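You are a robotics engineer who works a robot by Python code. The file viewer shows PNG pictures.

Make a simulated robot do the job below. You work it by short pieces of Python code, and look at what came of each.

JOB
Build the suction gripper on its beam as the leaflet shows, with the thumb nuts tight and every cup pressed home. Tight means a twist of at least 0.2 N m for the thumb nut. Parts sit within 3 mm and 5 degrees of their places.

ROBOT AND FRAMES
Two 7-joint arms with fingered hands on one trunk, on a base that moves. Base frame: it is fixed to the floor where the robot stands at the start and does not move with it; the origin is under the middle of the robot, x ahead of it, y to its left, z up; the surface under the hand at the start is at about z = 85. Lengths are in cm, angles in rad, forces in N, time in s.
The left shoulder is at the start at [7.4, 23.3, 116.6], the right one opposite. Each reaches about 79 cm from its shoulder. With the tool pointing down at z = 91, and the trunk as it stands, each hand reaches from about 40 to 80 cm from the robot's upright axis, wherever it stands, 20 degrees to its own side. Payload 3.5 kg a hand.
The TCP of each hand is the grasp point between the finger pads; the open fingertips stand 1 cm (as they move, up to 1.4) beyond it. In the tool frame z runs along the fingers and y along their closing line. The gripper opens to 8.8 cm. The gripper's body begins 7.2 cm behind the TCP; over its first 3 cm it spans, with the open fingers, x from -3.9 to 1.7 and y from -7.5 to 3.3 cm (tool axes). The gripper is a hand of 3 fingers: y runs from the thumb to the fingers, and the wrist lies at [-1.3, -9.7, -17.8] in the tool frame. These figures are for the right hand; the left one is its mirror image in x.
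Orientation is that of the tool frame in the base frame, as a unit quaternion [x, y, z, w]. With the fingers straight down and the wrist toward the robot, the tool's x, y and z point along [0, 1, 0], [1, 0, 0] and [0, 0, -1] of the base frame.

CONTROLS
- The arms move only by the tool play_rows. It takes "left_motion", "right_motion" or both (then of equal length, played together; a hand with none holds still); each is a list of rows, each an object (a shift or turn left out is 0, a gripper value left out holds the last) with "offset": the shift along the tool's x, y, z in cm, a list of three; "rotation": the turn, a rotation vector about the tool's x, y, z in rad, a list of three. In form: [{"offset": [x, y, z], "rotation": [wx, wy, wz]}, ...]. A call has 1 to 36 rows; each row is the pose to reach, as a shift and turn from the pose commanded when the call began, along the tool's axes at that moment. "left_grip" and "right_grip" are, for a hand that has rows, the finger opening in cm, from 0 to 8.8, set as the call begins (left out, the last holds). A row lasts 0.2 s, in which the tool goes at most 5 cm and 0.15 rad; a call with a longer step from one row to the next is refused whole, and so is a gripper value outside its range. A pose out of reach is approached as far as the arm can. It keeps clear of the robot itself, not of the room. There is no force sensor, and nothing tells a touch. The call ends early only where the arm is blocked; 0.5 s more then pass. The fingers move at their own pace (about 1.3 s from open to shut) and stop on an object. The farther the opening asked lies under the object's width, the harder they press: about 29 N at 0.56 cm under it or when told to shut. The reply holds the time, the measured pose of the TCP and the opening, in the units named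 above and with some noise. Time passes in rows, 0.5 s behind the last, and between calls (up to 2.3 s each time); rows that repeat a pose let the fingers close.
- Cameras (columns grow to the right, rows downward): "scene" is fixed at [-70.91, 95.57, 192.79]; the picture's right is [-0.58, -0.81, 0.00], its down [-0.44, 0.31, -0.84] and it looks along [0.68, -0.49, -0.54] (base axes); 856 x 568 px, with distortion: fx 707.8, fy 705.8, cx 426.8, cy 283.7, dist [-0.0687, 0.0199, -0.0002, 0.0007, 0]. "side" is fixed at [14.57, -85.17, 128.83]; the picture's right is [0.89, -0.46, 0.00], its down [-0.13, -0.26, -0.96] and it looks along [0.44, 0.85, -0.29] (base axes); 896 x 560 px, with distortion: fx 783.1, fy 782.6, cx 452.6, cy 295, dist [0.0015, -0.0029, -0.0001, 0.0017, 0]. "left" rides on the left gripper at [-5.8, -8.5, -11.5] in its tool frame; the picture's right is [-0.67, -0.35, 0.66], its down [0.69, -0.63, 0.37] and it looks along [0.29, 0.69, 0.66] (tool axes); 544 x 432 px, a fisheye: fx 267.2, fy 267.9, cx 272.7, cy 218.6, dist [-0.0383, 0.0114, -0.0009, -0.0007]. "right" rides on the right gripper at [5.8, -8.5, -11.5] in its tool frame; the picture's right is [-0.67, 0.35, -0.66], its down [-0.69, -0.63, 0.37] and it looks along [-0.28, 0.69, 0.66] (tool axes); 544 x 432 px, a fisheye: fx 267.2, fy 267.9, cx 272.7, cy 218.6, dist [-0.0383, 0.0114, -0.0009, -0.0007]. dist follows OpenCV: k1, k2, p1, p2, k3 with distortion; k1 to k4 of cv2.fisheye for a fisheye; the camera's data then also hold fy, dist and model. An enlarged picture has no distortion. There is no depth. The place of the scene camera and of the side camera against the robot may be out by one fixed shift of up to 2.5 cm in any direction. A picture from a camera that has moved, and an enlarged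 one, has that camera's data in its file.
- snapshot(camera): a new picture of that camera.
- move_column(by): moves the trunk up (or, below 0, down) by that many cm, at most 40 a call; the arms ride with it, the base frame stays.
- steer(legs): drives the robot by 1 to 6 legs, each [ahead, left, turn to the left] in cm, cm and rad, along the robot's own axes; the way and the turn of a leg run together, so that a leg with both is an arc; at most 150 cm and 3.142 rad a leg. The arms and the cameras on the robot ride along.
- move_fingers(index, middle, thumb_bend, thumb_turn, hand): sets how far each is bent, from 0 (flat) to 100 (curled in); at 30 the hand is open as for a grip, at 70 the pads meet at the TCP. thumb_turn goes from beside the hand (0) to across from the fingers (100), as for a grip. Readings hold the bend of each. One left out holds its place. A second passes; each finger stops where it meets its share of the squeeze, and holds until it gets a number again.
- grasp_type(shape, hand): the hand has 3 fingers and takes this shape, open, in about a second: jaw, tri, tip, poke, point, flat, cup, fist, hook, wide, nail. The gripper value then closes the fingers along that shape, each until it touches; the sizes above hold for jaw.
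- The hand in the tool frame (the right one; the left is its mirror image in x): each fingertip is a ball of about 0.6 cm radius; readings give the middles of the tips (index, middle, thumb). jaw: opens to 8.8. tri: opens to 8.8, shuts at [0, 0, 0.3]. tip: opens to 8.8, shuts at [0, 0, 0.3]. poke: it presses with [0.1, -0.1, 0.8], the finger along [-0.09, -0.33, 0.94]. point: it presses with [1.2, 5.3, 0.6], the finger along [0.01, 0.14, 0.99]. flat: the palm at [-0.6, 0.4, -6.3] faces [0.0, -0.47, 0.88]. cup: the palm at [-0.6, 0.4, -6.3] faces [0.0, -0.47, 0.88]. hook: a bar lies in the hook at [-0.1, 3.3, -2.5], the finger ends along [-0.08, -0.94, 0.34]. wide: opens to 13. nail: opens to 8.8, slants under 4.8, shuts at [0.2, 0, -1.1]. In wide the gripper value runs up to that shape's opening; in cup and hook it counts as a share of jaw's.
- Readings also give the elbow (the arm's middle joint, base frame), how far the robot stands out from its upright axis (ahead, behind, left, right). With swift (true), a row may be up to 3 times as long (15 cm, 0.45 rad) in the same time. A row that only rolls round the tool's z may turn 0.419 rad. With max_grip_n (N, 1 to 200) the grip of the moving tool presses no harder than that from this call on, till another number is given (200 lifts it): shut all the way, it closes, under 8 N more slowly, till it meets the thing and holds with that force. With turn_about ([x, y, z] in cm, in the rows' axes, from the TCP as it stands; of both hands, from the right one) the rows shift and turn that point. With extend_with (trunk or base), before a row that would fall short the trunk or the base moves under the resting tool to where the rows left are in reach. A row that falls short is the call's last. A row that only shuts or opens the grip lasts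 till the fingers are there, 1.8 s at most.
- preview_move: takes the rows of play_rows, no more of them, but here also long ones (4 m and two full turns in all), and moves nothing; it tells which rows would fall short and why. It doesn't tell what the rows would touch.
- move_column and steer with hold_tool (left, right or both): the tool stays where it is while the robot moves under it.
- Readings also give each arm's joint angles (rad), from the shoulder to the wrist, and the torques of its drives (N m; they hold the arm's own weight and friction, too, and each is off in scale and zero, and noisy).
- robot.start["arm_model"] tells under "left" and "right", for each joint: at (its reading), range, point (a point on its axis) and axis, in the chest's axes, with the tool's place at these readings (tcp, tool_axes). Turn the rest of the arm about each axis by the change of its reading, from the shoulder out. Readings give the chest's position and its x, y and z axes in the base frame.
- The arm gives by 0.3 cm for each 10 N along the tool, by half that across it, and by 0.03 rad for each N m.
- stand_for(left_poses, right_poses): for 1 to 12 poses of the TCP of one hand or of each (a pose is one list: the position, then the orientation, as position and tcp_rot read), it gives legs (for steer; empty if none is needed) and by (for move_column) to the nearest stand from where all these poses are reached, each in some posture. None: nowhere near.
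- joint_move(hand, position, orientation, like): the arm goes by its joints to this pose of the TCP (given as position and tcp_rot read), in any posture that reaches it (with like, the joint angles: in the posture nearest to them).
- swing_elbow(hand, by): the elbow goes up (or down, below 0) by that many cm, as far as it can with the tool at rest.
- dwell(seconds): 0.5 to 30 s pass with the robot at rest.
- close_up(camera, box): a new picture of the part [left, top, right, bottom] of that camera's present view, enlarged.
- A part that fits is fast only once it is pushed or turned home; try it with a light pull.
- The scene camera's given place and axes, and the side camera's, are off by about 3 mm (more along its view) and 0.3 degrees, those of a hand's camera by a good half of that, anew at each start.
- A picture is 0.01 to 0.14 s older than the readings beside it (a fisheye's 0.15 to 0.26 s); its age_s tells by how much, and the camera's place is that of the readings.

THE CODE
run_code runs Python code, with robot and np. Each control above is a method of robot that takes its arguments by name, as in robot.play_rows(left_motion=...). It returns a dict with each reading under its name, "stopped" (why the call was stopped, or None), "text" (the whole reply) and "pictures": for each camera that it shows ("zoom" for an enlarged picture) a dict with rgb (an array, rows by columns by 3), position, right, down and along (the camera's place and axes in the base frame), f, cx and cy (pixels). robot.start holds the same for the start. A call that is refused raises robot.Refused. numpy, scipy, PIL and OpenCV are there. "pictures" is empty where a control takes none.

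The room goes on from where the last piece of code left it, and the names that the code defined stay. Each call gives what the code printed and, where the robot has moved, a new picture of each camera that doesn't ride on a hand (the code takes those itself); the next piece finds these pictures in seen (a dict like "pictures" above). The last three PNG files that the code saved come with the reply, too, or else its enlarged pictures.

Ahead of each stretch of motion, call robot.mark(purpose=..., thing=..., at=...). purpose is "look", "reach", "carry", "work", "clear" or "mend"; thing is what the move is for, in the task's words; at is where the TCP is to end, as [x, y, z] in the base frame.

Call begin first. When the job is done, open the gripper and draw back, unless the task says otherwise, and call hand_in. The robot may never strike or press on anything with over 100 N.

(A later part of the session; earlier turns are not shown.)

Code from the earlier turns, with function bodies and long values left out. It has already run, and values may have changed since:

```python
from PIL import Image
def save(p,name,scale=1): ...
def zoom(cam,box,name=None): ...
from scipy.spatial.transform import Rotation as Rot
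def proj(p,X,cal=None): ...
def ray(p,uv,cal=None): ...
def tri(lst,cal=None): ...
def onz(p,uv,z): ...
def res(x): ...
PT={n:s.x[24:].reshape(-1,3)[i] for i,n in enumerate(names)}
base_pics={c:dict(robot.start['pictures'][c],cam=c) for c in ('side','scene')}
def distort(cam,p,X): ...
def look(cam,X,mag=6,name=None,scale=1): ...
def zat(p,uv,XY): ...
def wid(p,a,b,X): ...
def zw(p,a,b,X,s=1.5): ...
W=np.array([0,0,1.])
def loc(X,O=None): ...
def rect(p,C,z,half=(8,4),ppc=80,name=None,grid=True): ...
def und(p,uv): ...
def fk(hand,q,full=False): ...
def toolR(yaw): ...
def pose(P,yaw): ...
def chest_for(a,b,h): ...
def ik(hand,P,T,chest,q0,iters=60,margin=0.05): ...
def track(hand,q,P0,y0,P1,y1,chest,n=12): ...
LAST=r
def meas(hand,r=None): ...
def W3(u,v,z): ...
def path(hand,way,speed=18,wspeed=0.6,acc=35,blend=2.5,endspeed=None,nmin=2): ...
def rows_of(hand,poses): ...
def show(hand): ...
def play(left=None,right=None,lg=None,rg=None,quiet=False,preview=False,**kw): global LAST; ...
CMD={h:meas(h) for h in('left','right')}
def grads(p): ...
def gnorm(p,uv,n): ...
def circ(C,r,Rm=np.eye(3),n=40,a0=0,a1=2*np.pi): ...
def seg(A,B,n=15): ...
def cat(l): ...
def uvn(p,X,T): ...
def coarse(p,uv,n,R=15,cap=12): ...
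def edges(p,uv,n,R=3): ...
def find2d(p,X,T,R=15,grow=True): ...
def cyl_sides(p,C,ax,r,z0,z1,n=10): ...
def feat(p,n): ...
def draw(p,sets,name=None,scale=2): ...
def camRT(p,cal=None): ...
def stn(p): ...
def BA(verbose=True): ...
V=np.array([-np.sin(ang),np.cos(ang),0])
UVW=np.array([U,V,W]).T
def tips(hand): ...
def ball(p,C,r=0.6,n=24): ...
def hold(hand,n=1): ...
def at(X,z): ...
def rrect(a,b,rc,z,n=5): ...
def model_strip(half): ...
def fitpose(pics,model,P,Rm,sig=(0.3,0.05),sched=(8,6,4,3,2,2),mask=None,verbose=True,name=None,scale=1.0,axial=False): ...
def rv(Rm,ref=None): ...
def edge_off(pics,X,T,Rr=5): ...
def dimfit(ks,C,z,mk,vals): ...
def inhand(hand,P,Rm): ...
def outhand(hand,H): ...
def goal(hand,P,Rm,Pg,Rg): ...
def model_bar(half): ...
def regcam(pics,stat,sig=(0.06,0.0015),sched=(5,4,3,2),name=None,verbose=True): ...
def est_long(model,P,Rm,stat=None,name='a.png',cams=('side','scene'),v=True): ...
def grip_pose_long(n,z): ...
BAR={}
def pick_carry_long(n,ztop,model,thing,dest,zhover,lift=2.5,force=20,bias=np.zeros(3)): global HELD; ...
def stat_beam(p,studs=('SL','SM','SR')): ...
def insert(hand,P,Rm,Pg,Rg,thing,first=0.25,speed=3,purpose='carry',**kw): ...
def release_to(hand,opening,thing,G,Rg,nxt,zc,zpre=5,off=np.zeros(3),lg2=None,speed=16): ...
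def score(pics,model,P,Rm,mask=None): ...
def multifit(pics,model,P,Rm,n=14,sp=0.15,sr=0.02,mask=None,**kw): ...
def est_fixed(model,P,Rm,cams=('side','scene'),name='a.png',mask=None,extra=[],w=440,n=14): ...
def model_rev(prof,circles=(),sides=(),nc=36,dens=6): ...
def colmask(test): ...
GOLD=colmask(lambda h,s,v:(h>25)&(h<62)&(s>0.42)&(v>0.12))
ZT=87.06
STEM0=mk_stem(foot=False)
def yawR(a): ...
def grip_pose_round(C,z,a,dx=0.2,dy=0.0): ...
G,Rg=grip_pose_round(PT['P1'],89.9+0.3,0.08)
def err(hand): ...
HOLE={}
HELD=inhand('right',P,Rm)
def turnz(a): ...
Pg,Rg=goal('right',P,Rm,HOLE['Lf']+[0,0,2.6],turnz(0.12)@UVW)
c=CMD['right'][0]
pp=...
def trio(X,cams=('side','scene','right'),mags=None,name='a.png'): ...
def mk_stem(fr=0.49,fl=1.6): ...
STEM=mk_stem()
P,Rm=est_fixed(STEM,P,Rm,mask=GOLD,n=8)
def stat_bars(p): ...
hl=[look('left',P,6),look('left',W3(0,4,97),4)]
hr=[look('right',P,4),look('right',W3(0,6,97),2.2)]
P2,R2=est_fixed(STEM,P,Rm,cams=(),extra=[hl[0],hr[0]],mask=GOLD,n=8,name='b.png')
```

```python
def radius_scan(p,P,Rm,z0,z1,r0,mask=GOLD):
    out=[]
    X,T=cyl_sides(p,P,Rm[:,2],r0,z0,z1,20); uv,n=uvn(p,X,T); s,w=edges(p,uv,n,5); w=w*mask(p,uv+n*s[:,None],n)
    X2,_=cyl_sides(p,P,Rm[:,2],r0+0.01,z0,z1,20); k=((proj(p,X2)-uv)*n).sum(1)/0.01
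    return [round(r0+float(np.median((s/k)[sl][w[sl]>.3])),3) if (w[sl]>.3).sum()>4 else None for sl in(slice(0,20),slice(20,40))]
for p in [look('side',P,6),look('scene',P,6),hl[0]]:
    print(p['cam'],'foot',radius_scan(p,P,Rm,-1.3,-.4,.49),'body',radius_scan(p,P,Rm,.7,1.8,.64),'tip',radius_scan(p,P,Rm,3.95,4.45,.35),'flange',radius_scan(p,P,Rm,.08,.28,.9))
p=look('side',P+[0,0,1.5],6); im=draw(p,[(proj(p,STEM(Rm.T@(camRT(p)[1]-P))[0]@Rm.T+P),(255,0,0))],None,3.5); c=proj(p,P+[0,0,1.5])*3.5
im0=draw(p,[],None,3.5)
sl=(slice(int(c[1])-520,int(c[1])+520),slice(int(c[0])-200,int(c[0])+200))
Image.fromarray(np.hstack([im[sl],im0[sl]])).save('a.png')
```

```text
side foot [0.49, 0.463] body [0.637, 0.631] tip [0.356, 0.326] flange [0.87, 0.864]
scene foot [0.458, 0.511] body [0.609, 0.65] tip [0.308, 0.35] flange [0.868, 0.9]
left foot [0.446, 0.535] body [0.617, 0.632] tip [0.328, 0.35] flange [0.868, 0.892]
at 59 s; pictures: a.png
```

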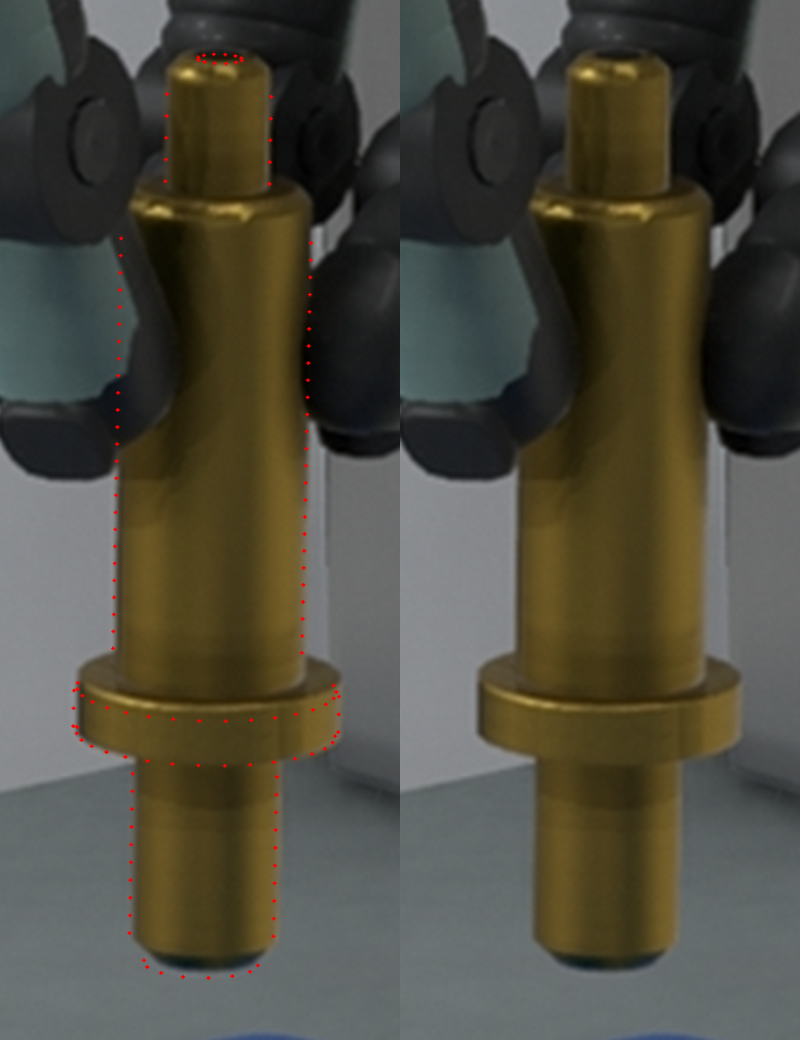

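```python
FL=1.5
def mk_stem(fr=0.483,fl=FL,foot=True):
    prof=[(-fl,fr-.12),(-fl+.13,fr),(-0.001,fr),(0,.88),(.4,.88),(.401,.63),(3.58,.63),(3.7,.53),(3.701,.34),(4.56,.34),(4.69,.2)]
    return model_rev(prof,[(0.01,.88),(.39,.87),(4.7,.15)]+([(-fl,fr-.12)] if foot else []),[(.65,3.45,.632),(3.85,4.45,.34),(.06,.34,.882)]+([(-fl+.2,-.15,fr)] if foot else []),dens=9)
STEM=mk_stem();STEM0=mk_stem(foot=False)
def upright(Rm):
    a=np.cross(Rm[:,2],W); return Rot.from_rotvec(a).as_matrix()@Rm
def est_round(model,P,Rm,mask,stat,cams=('side','scene'),hands=('left','right'),name='a.png',dz=1.0,n=6,tip=-FL,statlook=None):
    fx=[look(c,P+[0,0,dz],6) for c in cams]; hp=[]
    for h in hands:
        l=[look(h,P+[0,0,dz],6 if np.linalg.norm(meas(h)[0]-P)>15 else 4),look(h,W3(0,0,97) if statlook is None else statlook,3.5 if np.linalg.norm(meas(h)[0]-P)>15 else 2.2)]
        regcam(l,stat,sig=(0.08,0.002),sched=(10,8,6,4,3,2),verbose=False); hp.append(l[0])
    pics=fx+hp
    P1,R1=multifit(pics,model,P,Rm,mask=mask,n=n,sp=0.12,sr=0.025)
    if len(fx)>1:
        Pa,Ra=fitpose(fx,model,P1,R1,mask=mask,sched=(5,3,2,2),verbose=False); print(' fixed: end',loc(Pa+tip*Ra[:,2]),'tilt',Ra[:,2]@UVW[:,:2])
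    P1,R1=fitpose(pics,model,P1,R1,mask=mask,sched=(3,2,2)); print(' all:   end',loc(P1+tip*R1[:,2]),'tilt',R1[:,2]@UVW[:,:2])
    ims=[]
    for p in pics:
        s=1.6 if p['cam']=='scene' else 1.0
        im=draw(p,[(proj(p,model(R1.T@(camRT(p)[1]-P1))[0]@R1.T+P1)[::2],(255,0,0))],None,s); c=im.shape[1]//2; m=im.shape[0]//2; ww=200; ims.append(im[m-230:m+230,c-ww:c+ww])
    if name: Image.fromarray(np.hstack(ims)).save(name)
    return P1,R1
P,Rm=est_round(STEM,P,Rm,GOLD,stat_bars,name=None)
HELD=inhand('right',P,Rm); print(HELD)
Pg,Rg=goal('right',P,Rm,HOLE['Lf']+[0,0,FL+0.25],upright(Rm))
robot.mark(purpose='carry',thing='first stem',at=Pg.tolist())
play(right=path('right',[(Pg,Rg)],speed=3,acc=8))
P,Rm=est_round(STEM,*outhand('right',HELD),GOLD,stat_bars); print('hole',loc(HOLE['Lf']))
```

```text
fixed: end [ 5.271  8.539 98.369] tilt [ 0.031 -0.018]
  fit inliers [('side', 88, 144), ('scene', 87, 141), ('left', 89, 144), ('right', 34, 124)] sd [0.007 0.01  0.009 0.004 0.004 0.05 ]
 all:   end [ 5.277  8.542 98.346] tilt [ 0.03  -0.019]
(array([-0.212, -0.037,  3.085]), array([[-0.067,  0.997, -0.024],
       [ 0.997,  0.068,  0.023],
       [ 0.024, -0.022, -0.999]]))
right loc [  5.378   8.621 101.89 ] meas-cmd [-0.015 -0.154  0.007] rot [0.003 0.004 0.002] open 0.72 tips [[0.53, 0.59, 0.32], [-0.87, 0.67, 0.27], [0.14, -0.99, 0.21]] q [1.85, 0.588, -1.422, 1.663, -2.485, 1.531, -2.22]
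 fixed: end [ 5.491  8.466 97.476] tilt [-0.004 -0.006]
  fit inliers [('side', 91, 144), ('scene', 81, 141), ('left', 66, 144), ('right', 39, 124)] sd [0.007 0.01  0.009 0.004 0.004 0.05 ]
 all:   end [ 5.494  8.475 97.477] tilt [-0.003 -0.006]
hole [ 5.488  8.522 97.147]
at 60 s; pictures: scene, side, a.png
```

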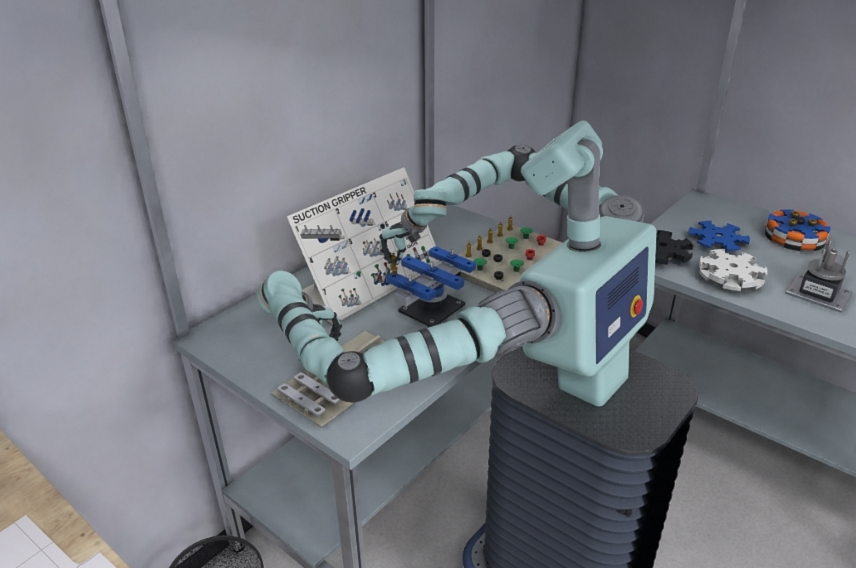

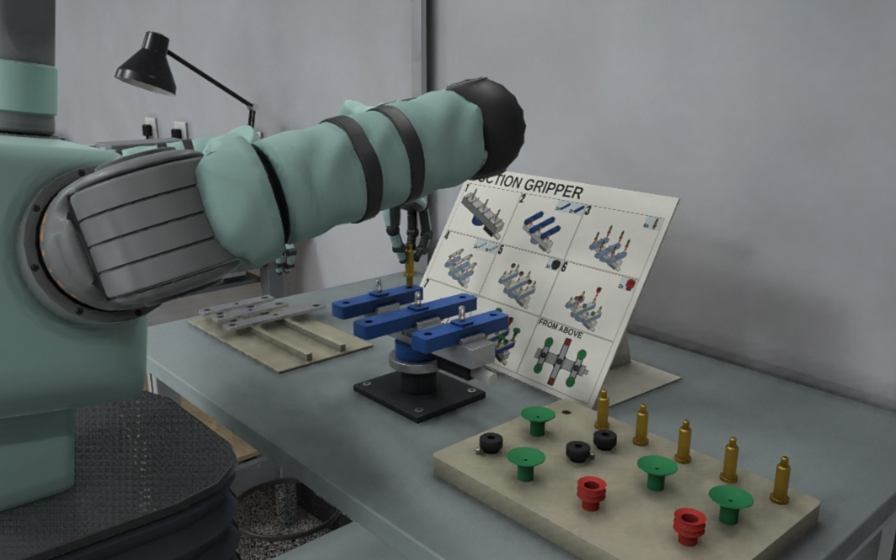

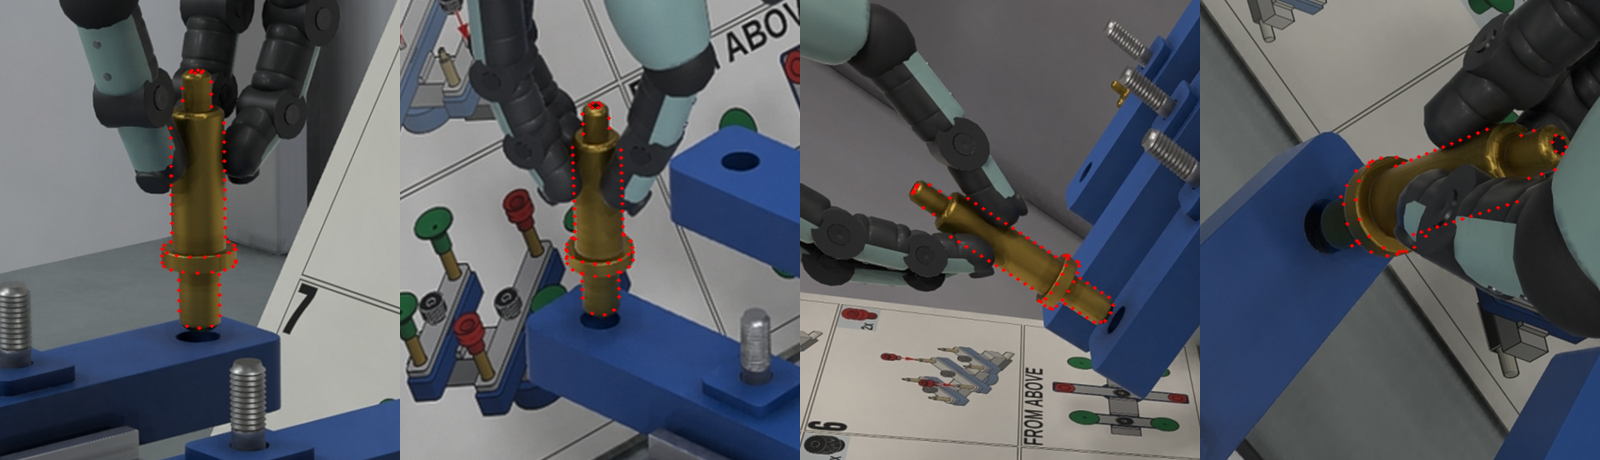

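```python
HELD=inhand('right',P,Rm)
insert('right',P,Rm,HOLE['Lf']+[0,0,0.05],upright(Rm),'first stem',first=0.1,speed=2.5)
P,Rm=est_round(STEM0,*outhand('right',HELD),GOLD,stat_bars,tip=0); print('hole',loc(HOLE['Lf']))
```

```text
right loc [  5.472   8.741 100.25 ] meas-cmd [ 0.074 -0.11   0.149] rot [ 0.002 -0.     0.002] open 0.72 tips [[0.53, 0.59, 0.32], [-0.87, 0.67, 0.27], [0.14, -0.99, 0.21]] q [1.827, 0.571, -1.445, 1.66, -2.513, 1.513, -2.194]
 fixed: end [ 5.491  8.54  97.155] tilt [0.005 0.001]
  fit inliers [('side', 58, 119), ('scene', 41, 119), ('left', 57, 120), ('right', 37, 118)] sd [0.012 0.012 0.009 0.004 0.005 0.05 ]
 all:   end [ 5.512  8.554 97.176] tilt [0.009 0.004]
hole [ 5.488  8.522 97.147]
at 61 s; pictures: scene, side, a.png
```

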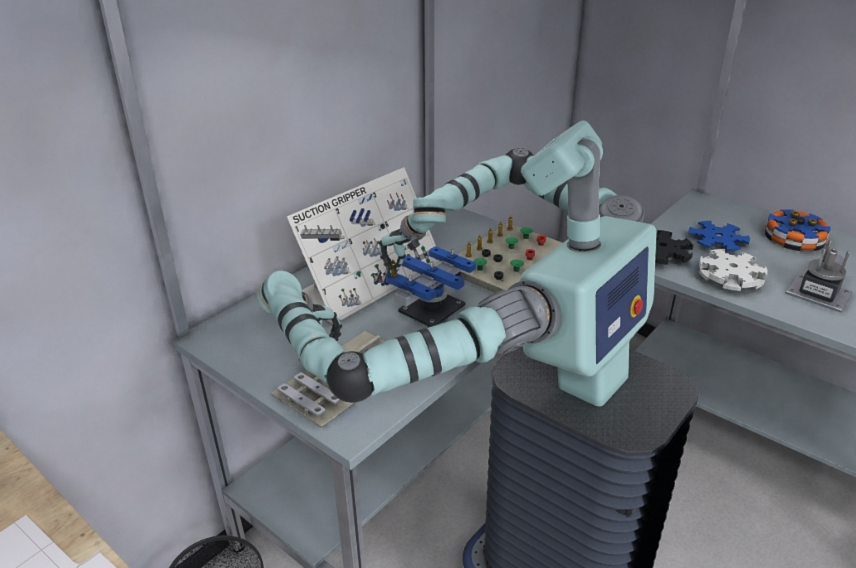

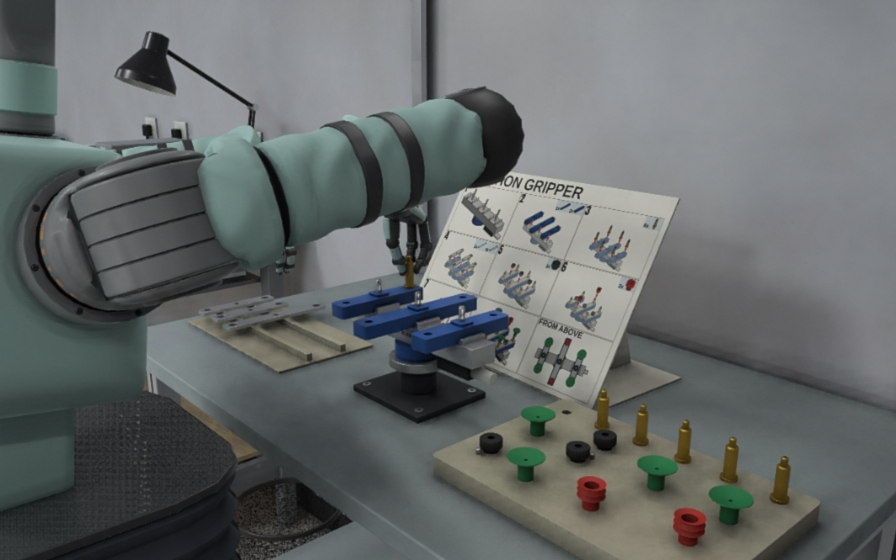

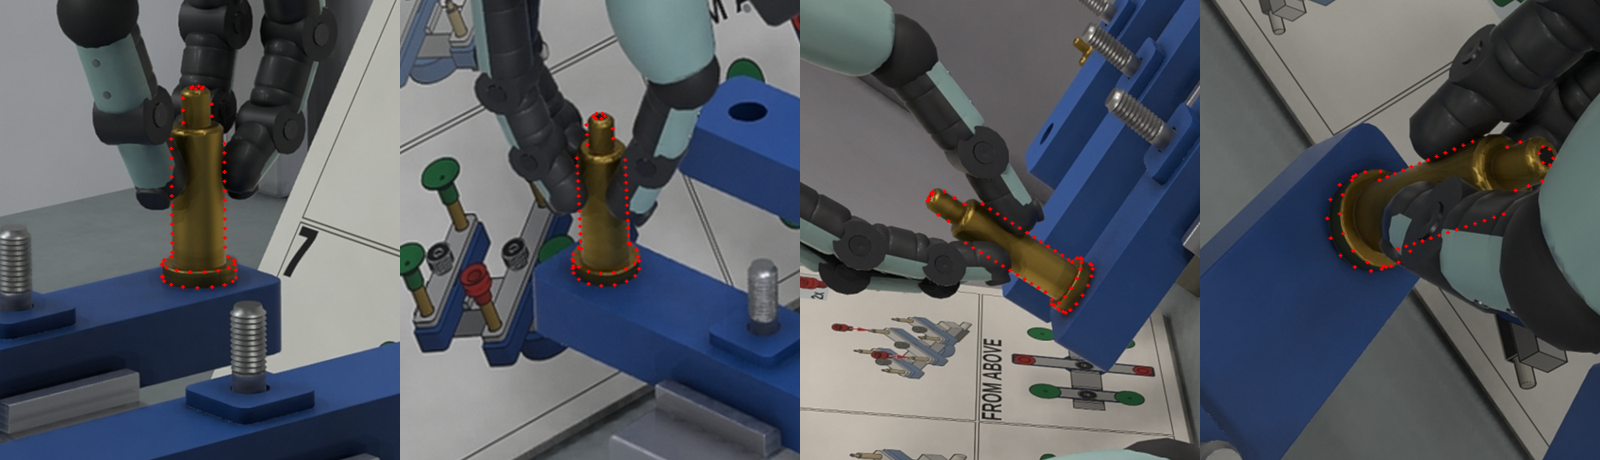

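```python
HSTEM=(np.array([-0.21,-0.04,3.08]),)
EB={'tray':UVW@np.array([0.07,-0.09,-0.03]),'beam':UVW@np.array([0.03,-0.08,0.1])}
def fetch_stem(n,a,thing,prev):
    G,Rg=grip_pose_round(PT[n],90.15,a,dx=0.2,dy=0.04)
    release_to('right',2.8,prev,G-EB['tray'],Rg,thing,105,zpre=5,off=3*V,speed=18)
    e=meas('right')[0]-G; print(' grip error',e@UVW); EB['tray']=0.5*EB['tray']+0.5*err('right')
    assert np.linalg.norm(e)<0.4
    robot.mark(purpose='reach',thing=thing,at=G.tolist())
    play(right=hold('right'),rg=0,max_grip_n=12)
    assert 0.4<LAST['right_opening']<1.4
def carry_stem(h,a,thing,gap=0.55):
    global HELD
    Rt=yawR(a); HELD=(HSTEM[0].copy(),Rt.T@UVW)
    Pg=HOLE[h]+[0,0,FL+gap]-Rt@HELD[0]-EB['beam']; c=CMD['right'][0]; zc=107.6 if h=='Ln' or h=='Mn' else 105.0
    pp=path('right',[(c+[0,0,3],CMD['right'][1],0.5),(at(c,zc),None,7),(at(Pg,zc),None,2.5),(Pg,Rt)],speed=16,acc=15,endspeed=15)
    robot.mark(purpose='carry',thing=thing,at=Pg.tolist())
    play(right=pp)
    P,Rm=est_round(STEM,*outhand('right',HELD),GOLD,stat_bars); print('hole',loc(HOLE[h]))
    HELD=inhand('right',P,Rm); print(HELD[0]); return P,Rm
def carry_stem(h,a,thing,gap=0.55,zc=105.0):
    global HELD
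    Rt=yawR(a); HELD=(HSTEM[0].copy(),Rt.T@UVW)
    Pg=HOLE[h]+[0,0,FL+gap]-Rt@HELD[0]-EB['beam']; c=CMD['right'][0]
    pp=path('right',[(c+[0,0,3],CMD['right'][1],0.5),(at(c,zc),None,7),(at(Pg,zc),None,2.5),(Pg,Rt)],speed=16,acc=15,endspeed=15)
    robot.mark(purpose='carry',thing=thing,at=Pg.tolist())
    play(right=pp)
    P,Rm=est_round(STEM,*outhand('right',HELD),GOLD,stat_bars); print('hole',loc(HOLE[h]))
    HELD=inhand('right',P,Rm); print(HELD[0]); return P,Rm
fetch_stem('P2',0.0,'second stem','first stem')
BAR['L']=est_fixed(model_bar(5.5),*BAR['L'],n=3,name=None,cams=('scene',))
HOLE['Ln']=BAR['L'][0]-5.5*BAR['L'][1][:,0]
P,Rm=carry_stem('Ln',0.15,'second stem',zc=106)
```

```text
right loc [  7.021 -25.306  90.08 ] meas-cmd [ 0.039 -0.208 -0.1  ] rot [0.006 0.002 0.003] open 2.93 tips [[0.46, 2.02, 0.25], [-0.98, 2.02, 0.2], [0.0, -2.09, 0.23]] q [1.351, 1.37, -1.421, 1.89, -2.457, 1.009, -2.285]
 grip error [-0.031 -0.118 -0.07 ]
right loc [  7.056 -25.212  90.28 ] meas-cmd [ 0.074 -0.114  0.1  ] rot [0.007 0.    0.003] open 0.29 tips [[0.51, 0.48, 0.25], [-1.06, 0.98, 0.39], [0.0, -0.82, 0.21]] q [1.353, 1.37, -1.421, 1.892, -2.457, 1.011, -2.283]
Traceback (most recent call last):
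  File "code44", line 30, in <module>
    fetch_stem('P2',0.0,'second stem','first stem')
    ~~~~~~~~~~^^^^^^^^^^^^^^^^^^^^^^^^^^^^^^^^^^^^^
  File "code44", line 11, in fetch_stem
    assert 0.4<LAST['right_opening']<1.4
           ^^^^^^^^^^^^^^^^^^^^^^^^^^^^^
AssertionError
at 69 s; pictures: scene, side
```

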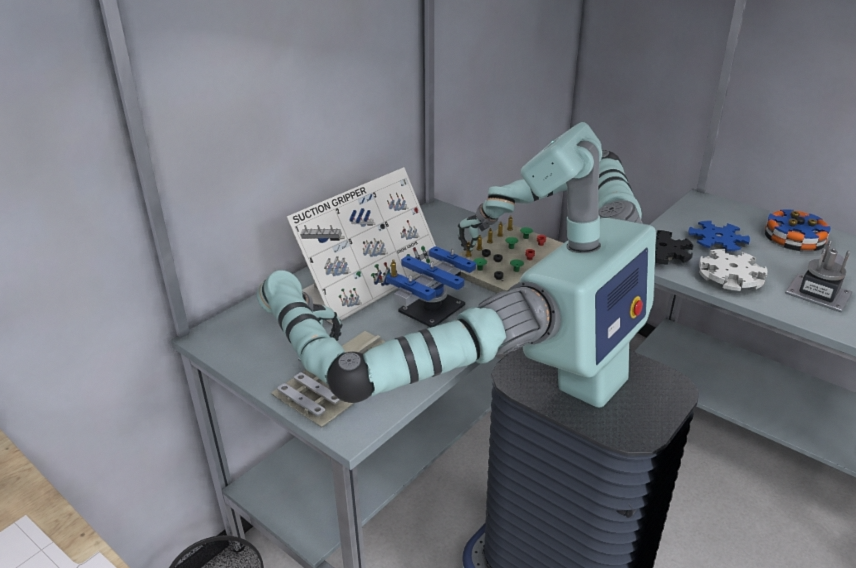

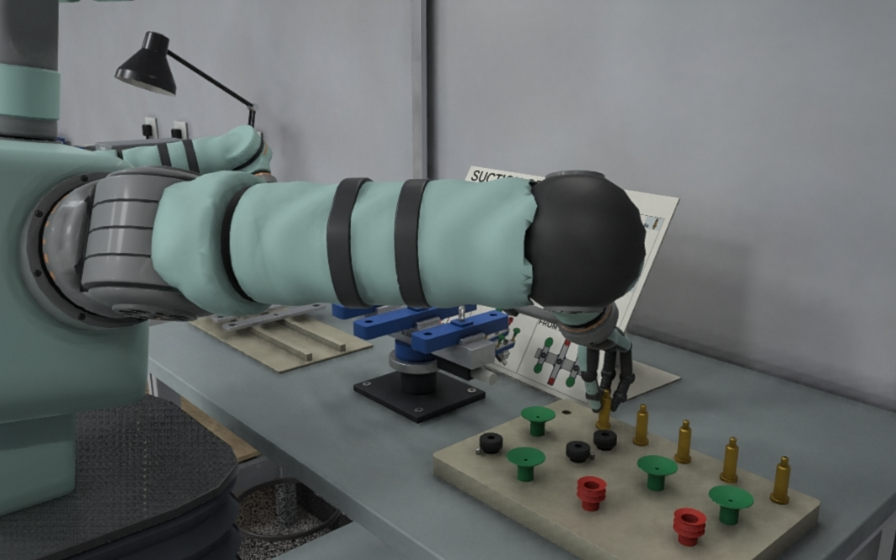

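```python
trio(PT['P2']-[0,0,2],('side','scene','right'),mags={'right':5})
print(LAST['right_bend'])
```

```text
[70.0, 66.0, 68.0, 100.0]
at 69 s; pictures: a.png
```

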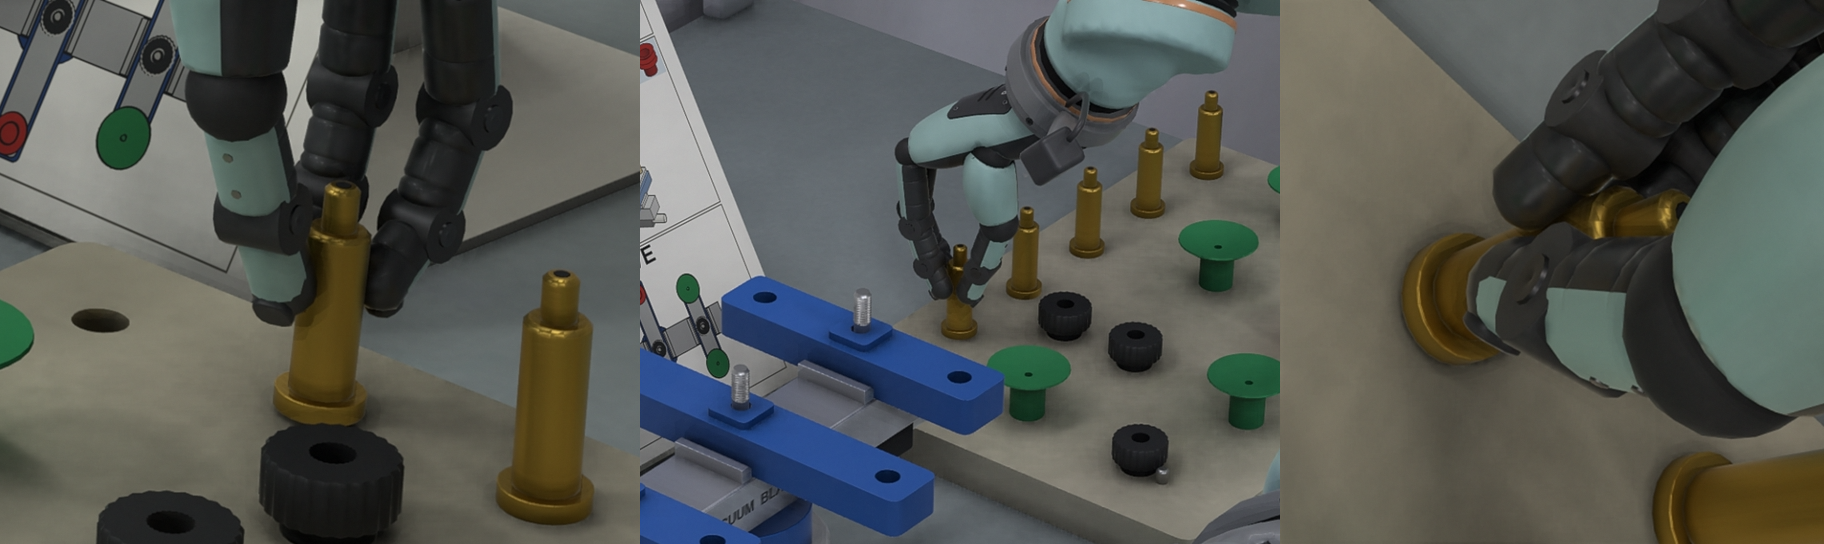

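```python
BAR['L']=est_fixed(model_bar(5.5),*BAR['L'],n=3,name=None,cams=('scene',))
HOLE['Ln']=BAR['L'][0]-5.5*BAR['L'][1][:,0]
def carry_stem(h,a,thing,gap=0.55,zc=105.0,H=None):
    global HELD
    Rt=yawR(a); HELD=(HSTEM[0].copy() if H is None else np.array(H),Rt.T@UVW)
    Pg=HOLE[h]+[0,0,FL+gap]-Rt@HELD[0]-EB['beam']; c=CMD['right'][0]
    pp=path('right',[(c+[0,0,3],CMD['right'][1],0.5),(at(c,zc),None,7),(at(Pg,zc),None,2.5),(Pg,Rt)],speed=16,acc=15,endspeed=15)
    robot.mark(purpose='carry',thing=thing,at=Pg.tolist())
    play(right=pp)
    P,Rm=est_round(STEM,*outhand('right',HELD),GOLD,stat_bars,n=12); print('hole',loc(HOLE[h]))
    HELD=inhand('right',P,Rm); print(HELD[0]); return P,Rm
P,Rm=carry_stem('Ln',0.15,'second stem',zc=106,gap=0.7,H=[-0.35,0.0,3.15])
```

```text
fit inliers [('scene', 156, 204)] sd [0.208 0.139 0.16  0.01  0.005 0.005]
 fixed [ 0.092  8.405 97.047] [-0.    -0.     0.002]
right loc [ -5.375   8.558 102.38 ] meas-cmd [ 0.116 -0.264  0.085] rot [ 0.006 -0.     0.   ] open 0.32 tips [[0.53, 0.39, 0.17], [-0.86, 1.01, 0.34], [0.0, -0.82, 0.21]] q [1.95, 0.627, -1.428, 2.035, -2.515, 1.738, -1.93]
 fixed: end [-5.318  8.466 97.76 ] tilt [ 0.06 -0.08]
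  fit inliers [('side', 86, 144), ('scene', 88, 141), ('left', 68, 143), ('right', 26, 128)] sd [0.007 0.01  0.009 0.006 0.005 0.05 ]
 all:   end [-5.327  8.452 97.762] tilt [ 0.063 -0.076]
hole [-5.408  8.396 97.045]
[-0.256  0.105  3.124]
at 75 s; pictures: scene, side, a.png
```

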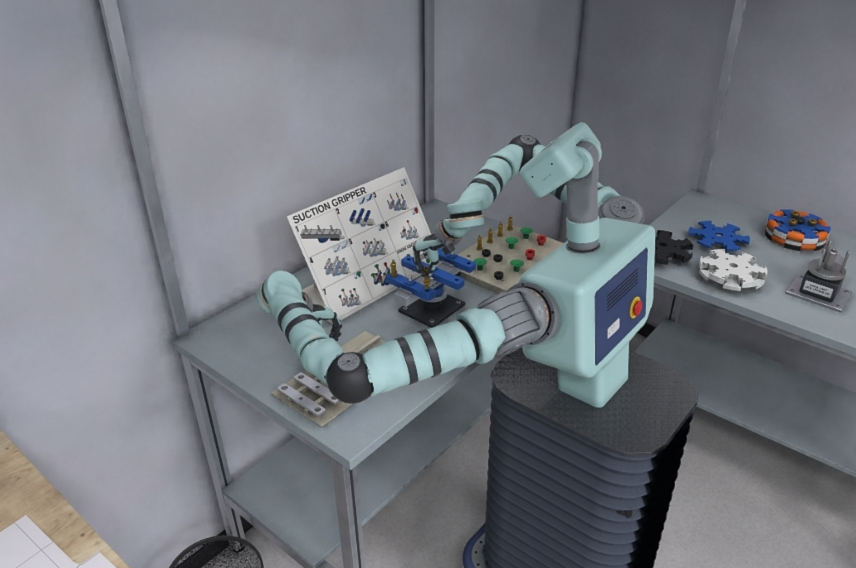

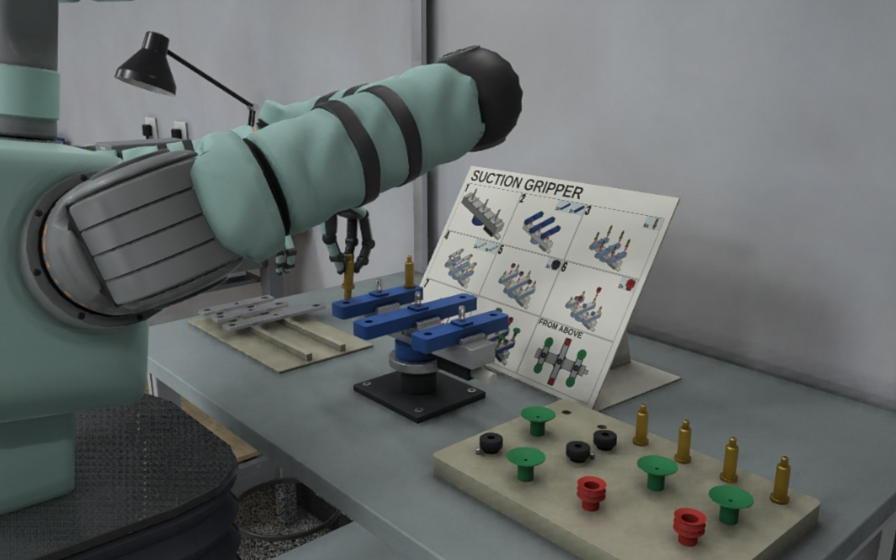

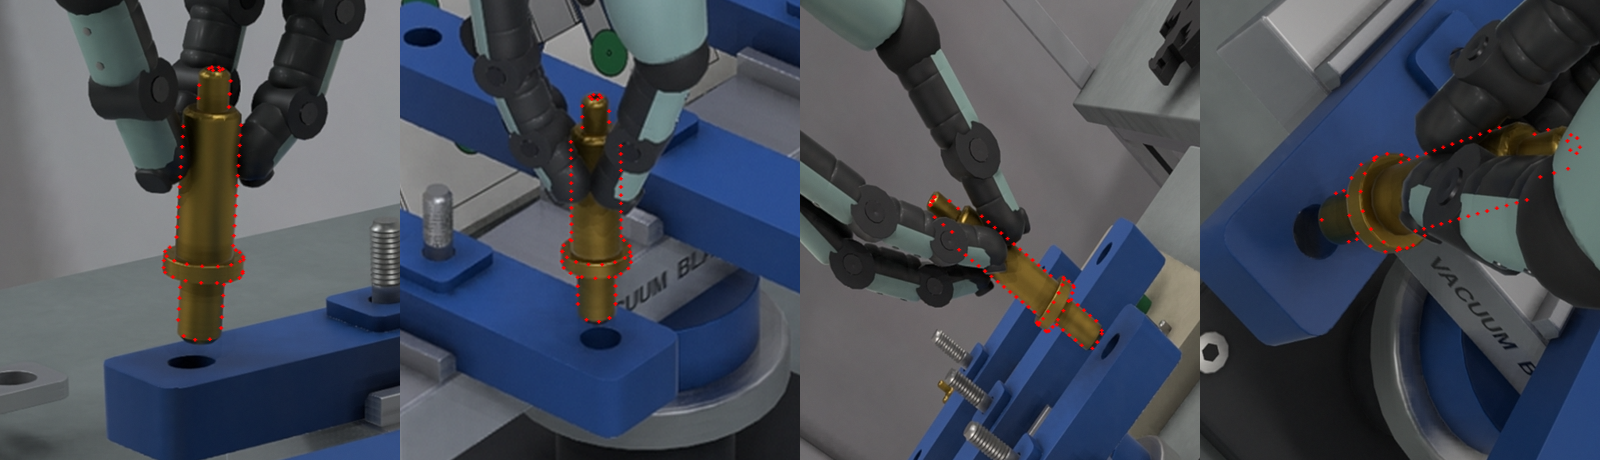

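```python
HALF={'L':5.5,'M':8,'R':5.5}
def refit_bar(k):
    Pb,Rb=est_fixed(model_bar(HALF[k]),at(PT['S'+k],97.147),UVW,n=3,name=None)
    BAR[k]=(Pb,Rb)
    for s,nm in((1,'f'),(-1,'n')): HOLE[k+nm]=Pb+Rb[:,0]*HALF[k]*s
refit_bar('L')
P,Rm=est_round(STEM,P,Rm,GOLD,stat_bars,n=3,name=None); HELD=inhand('right',P,Rm)
def trim(h,thing,P,Rm,gap=0.25):
    global HELD
    Pg,Rg=goal('right',P,Rm,HOLE[h]+[0,0,FL+gap],upright(Rm))
    robot.mark(purpose='carry',thing=thing,at=Pg.tolist())
    play(right=path('right',[(Pg,Rg)],speed=3,wspeed=0.3,acc=8))
    P,Rm=est_round(STEM,*outhand('right',HELD),GOLD,stat_bars); print('hole',loc(HOLE[h])); HELD=inhand('right',P,Rm); return P,Rm
P,Rm=trim('Ln','second stem',P,Rm,0.3)
```

```text
fit inliers [('side', 142, 204), ('scene', 149, 204)] sd [0.012 0.012 0.006 0.005 0.002 0.003]
 fixed [-0.011  8.525 97.138] [ 0.001 -0.     0.002]
 fixed: end [-5.331  8.456 97.745] tilt [ 0.064 -0.077]
  fit inliers [('side', 88, 144), ('scene', 68, 141), ('left', 85, 143), ('right', 22, 128)] sd [0.007 0.01  0.009 0.007 0.004 0.05 ]
 all:   end [-5.329  8.448 97.722] tilt [ 0.064 -0.066]
right loc [ -5.874   9.176 102.02 ] meas-cmd [ 0.093 -0.016  0.064] rot [ 0.005  0.004 -0.001] open 0.32 tips [[0.53, 0.39, 0.17], [-0.86, 1.01, 0.34], [0.0, -0.82, 0.21]] q [2.011, 0.569, -1.485, 2.039, -2.559, 1.794, -1.909]
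 fixed: end [-5.611  8.583 97.438] tilt [-0.002 -0.017]
  fit inliers [('side', 84, 144), ('scene', 79, 141), ('left', 54, 143), ('right', 31, 128)] sd [0.007 0.01  0.009 0.006 0.004 0.05 ]
 all:   end [-5.605  8.587 97.455] tilt [-0.002 -0.017]
hole [-5.511  8.516 97.138]
at 76 s; pictures: scene, side, a.png
```

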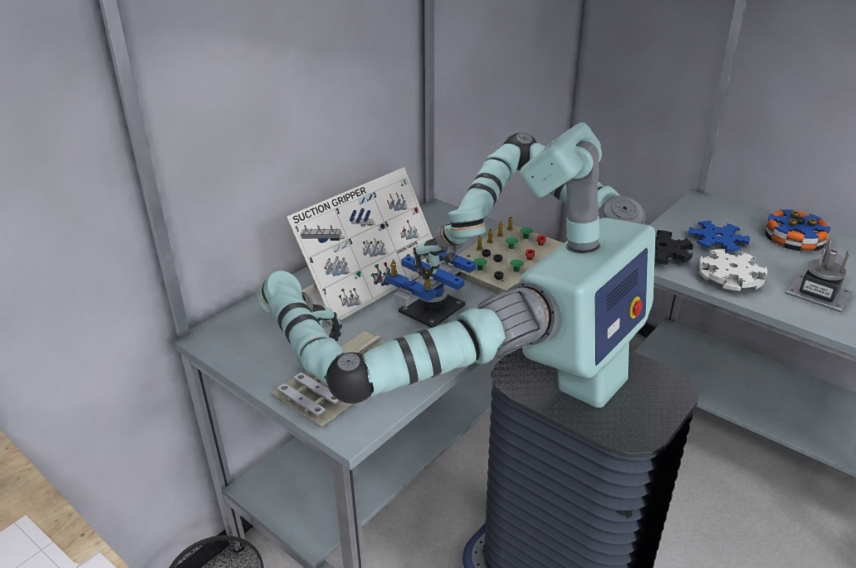

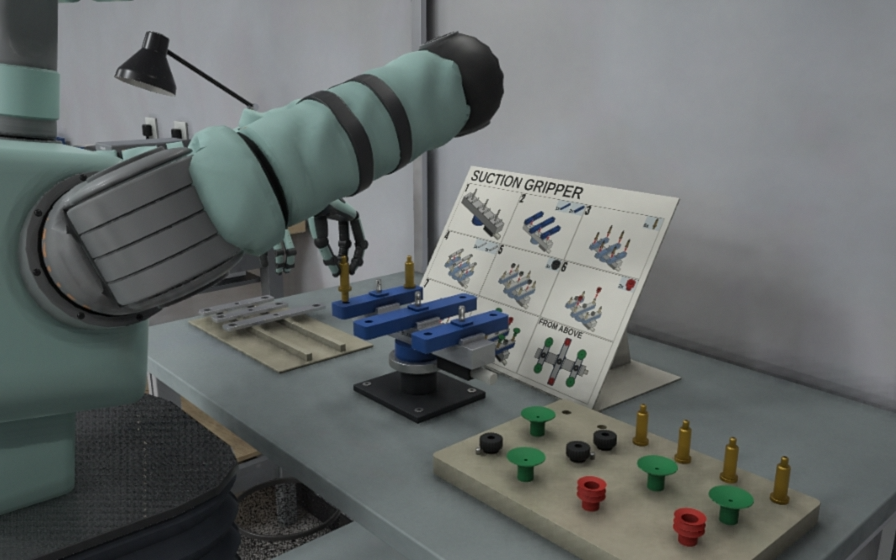

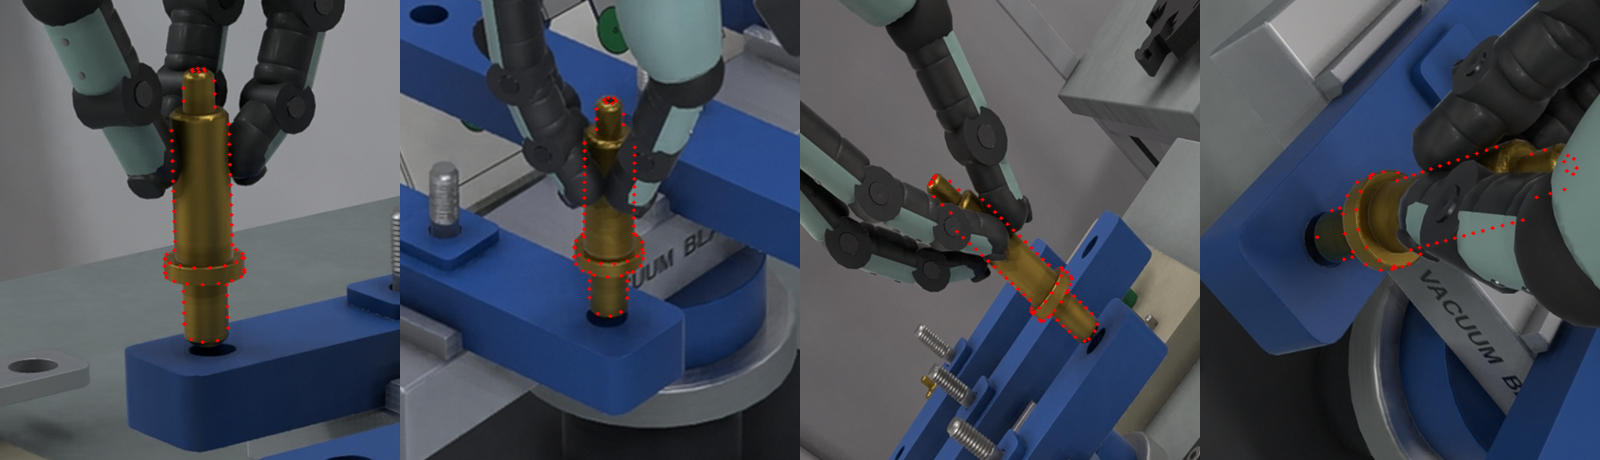

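```python
def seat(h,thing,P,Rm):
    global HELD
    HELD=inhand('right',P,Rm)
    insert('right',P,Rm,HOLE[h]+[0,0,0.05],upright(Rm),thing,first=0.05,speed=2.5)
    EB['beam']=0.5*EB['beam']+0.5*err('right')
    P,Rm=est_round(STEM0,*outhand('right',HELD),GOLD,stat_bars,tip=0); print('hole',loc(HOLE[h]))
    return P,Rm
P,Rm=seat('Ln','second stem',P,Rm)
```

```text
right loc [ -5.786   9.039 100.35 ] meas-cmd [ 0.077 -0.157  0.171] rot [ 0.002 -0.003 -0.002] open 0.32 tips [[0.53, 0.39, 0.17], [-0.86, 1.01, 0.34], [0.0, -0.82, 0.21]] q [1.97, 0.534, -1.508, 2.026, -2.615, 1.81, -1.908]
 fixed: end [-5.555  8.513 97.213] tilt [-0.006  0.006]
  fit inliers [('side', 50, 120), ('scene', 52, 119), ('left', 43, 119), ('right', 22, 118)] sd [0.012 0.013 0.011 0.006 0.005 0.05 ]
 all:   end [-5.542  8.499 97.246] tilt [-0.015  0.017]
hole [-5.511  8.516 97.138]
at 78 s; pictures: scene, side, a.png
```

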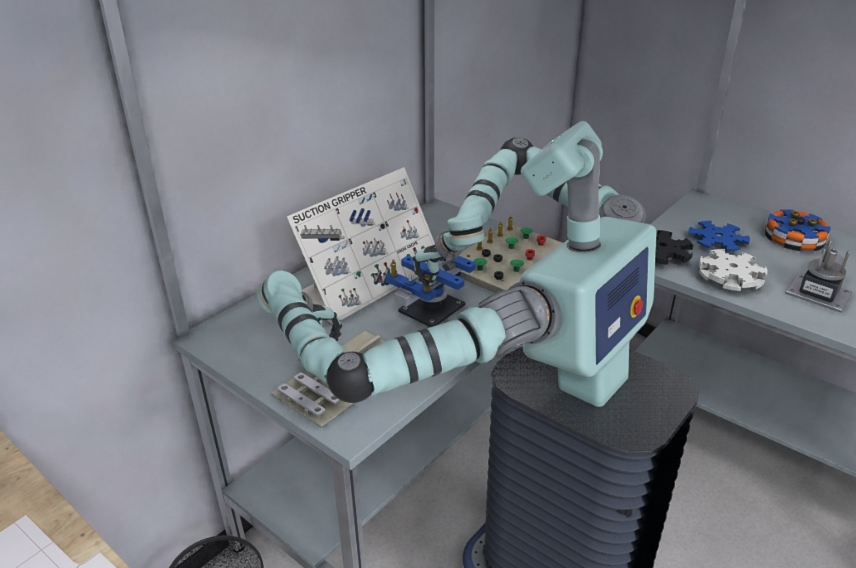

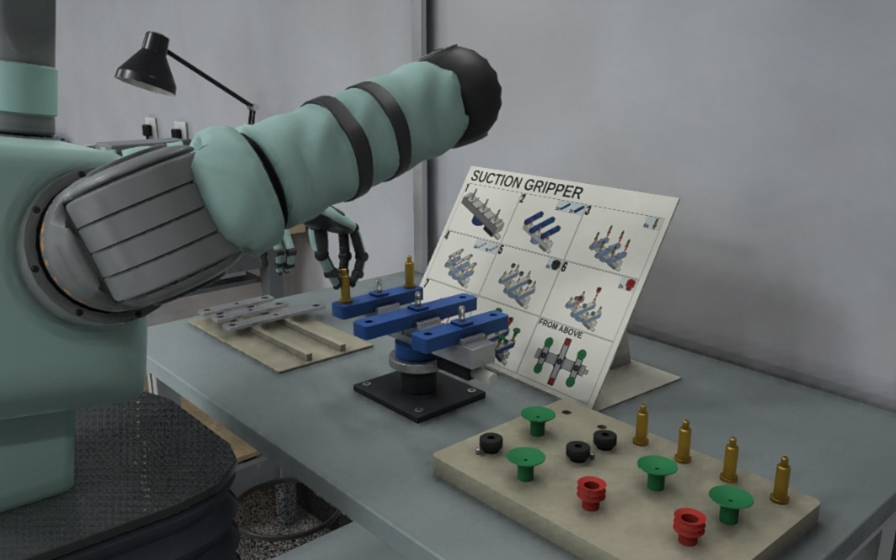

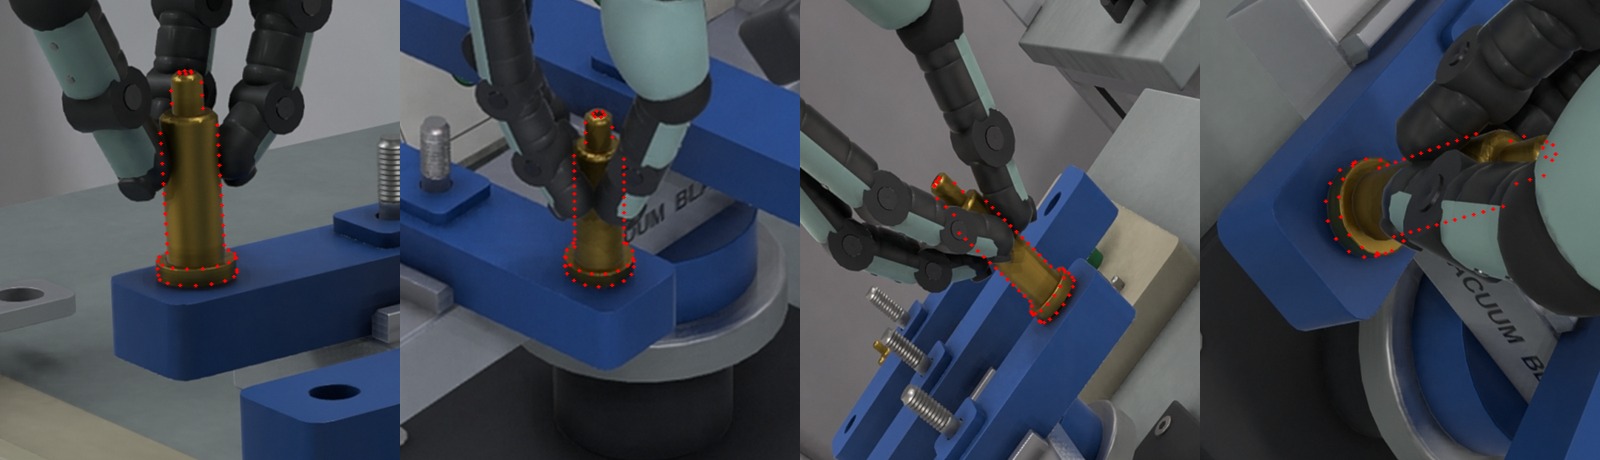

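```python
def fetch_stem(n,a,thing,prev):
    G,Rg=grip_pose_round(PT[n],90.15,a,dx=0.08,dy=-0.08)
    release_to('right',2.8,prev,G-EB['tray'],Rg,thing,105,zpre=5,off=3*V,speed=18)
    e=meas('right')[0]-G; print(' grip error',e@UVW); EB['tray']=0.5*EB['tray']+0.5*err('right')
    assert np.linalg.norm(e)<0.4
    robot.mark(purpose='reach',thing=thing,at=G.tolist())
    play(right=hold('right'),rg=0,max_grip_n=12)
    assert 0.2<LAST['right_opening']<1.4
fetch_stem('P3',-0.1,'third stem','second stem')
P,Rm=carry_stem('Mf',0.1,'third stem',zc=105)
```

```text
right loc [  7.179 -30.499  90.17 ] meas-cmd [ 0.288  0.05  -0.045] rot [-0.002  0.003  0.004] open 2.86 tips [[0.55, 1.99, 0.29], [-0.89, 2.02, 0.34], [0.01, -2.14, 0.24]] q [1.349, 1.447, -1.463, 1.84, -2.41, 0.953, -2.276]
 grip error [0.234 0.199 0.02 ]
right loc [  7.157 -30.462  90.22 ] meas-cmd [0.267 0.087 0.005] rot [-0.002  0.003  0.004] open 0.54 tips [[0.47, 0.58, 0.25], [-0.87, 0.85, 0.31], [-0.08, -1.32, 0.3]] q [1.349, 1.449, -1.463, 1.843, -2.41, 0.953, -2.276]
right loc [  8.063   0.112 102.19 ] meas-cmd [ 0.097 -0.175  0.048] rot [0.002 0.004 0.001] open 0.49 tips [[0.42, 0.51, 0.26], [-1.03, 0.78, 0.25], [0.03, -0.96, 0.14]] q [1.841, 0.808, -1.463, 1.726, -2.386, 1.454, -2.231]
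 fixed: end [ 7.981 -0.073 97.512] tilt [ 0.028 -0.03 ]
  fit inliers [('side', 98, 145), ('scene', 81, 141), ('left', 73, 141), ('right', 22, 124)] sd [0.009 0.011 0.009 0.005 0.004 0.05 ]
 all:   end [ 7.973 -0.08  97.515] tilt [ 0.036 -0.022]
hole [ 8.    -0.044 97.147]
[-0.227 -0.046  3.176]
at 91 s; pictures: scene, side, a.png
```

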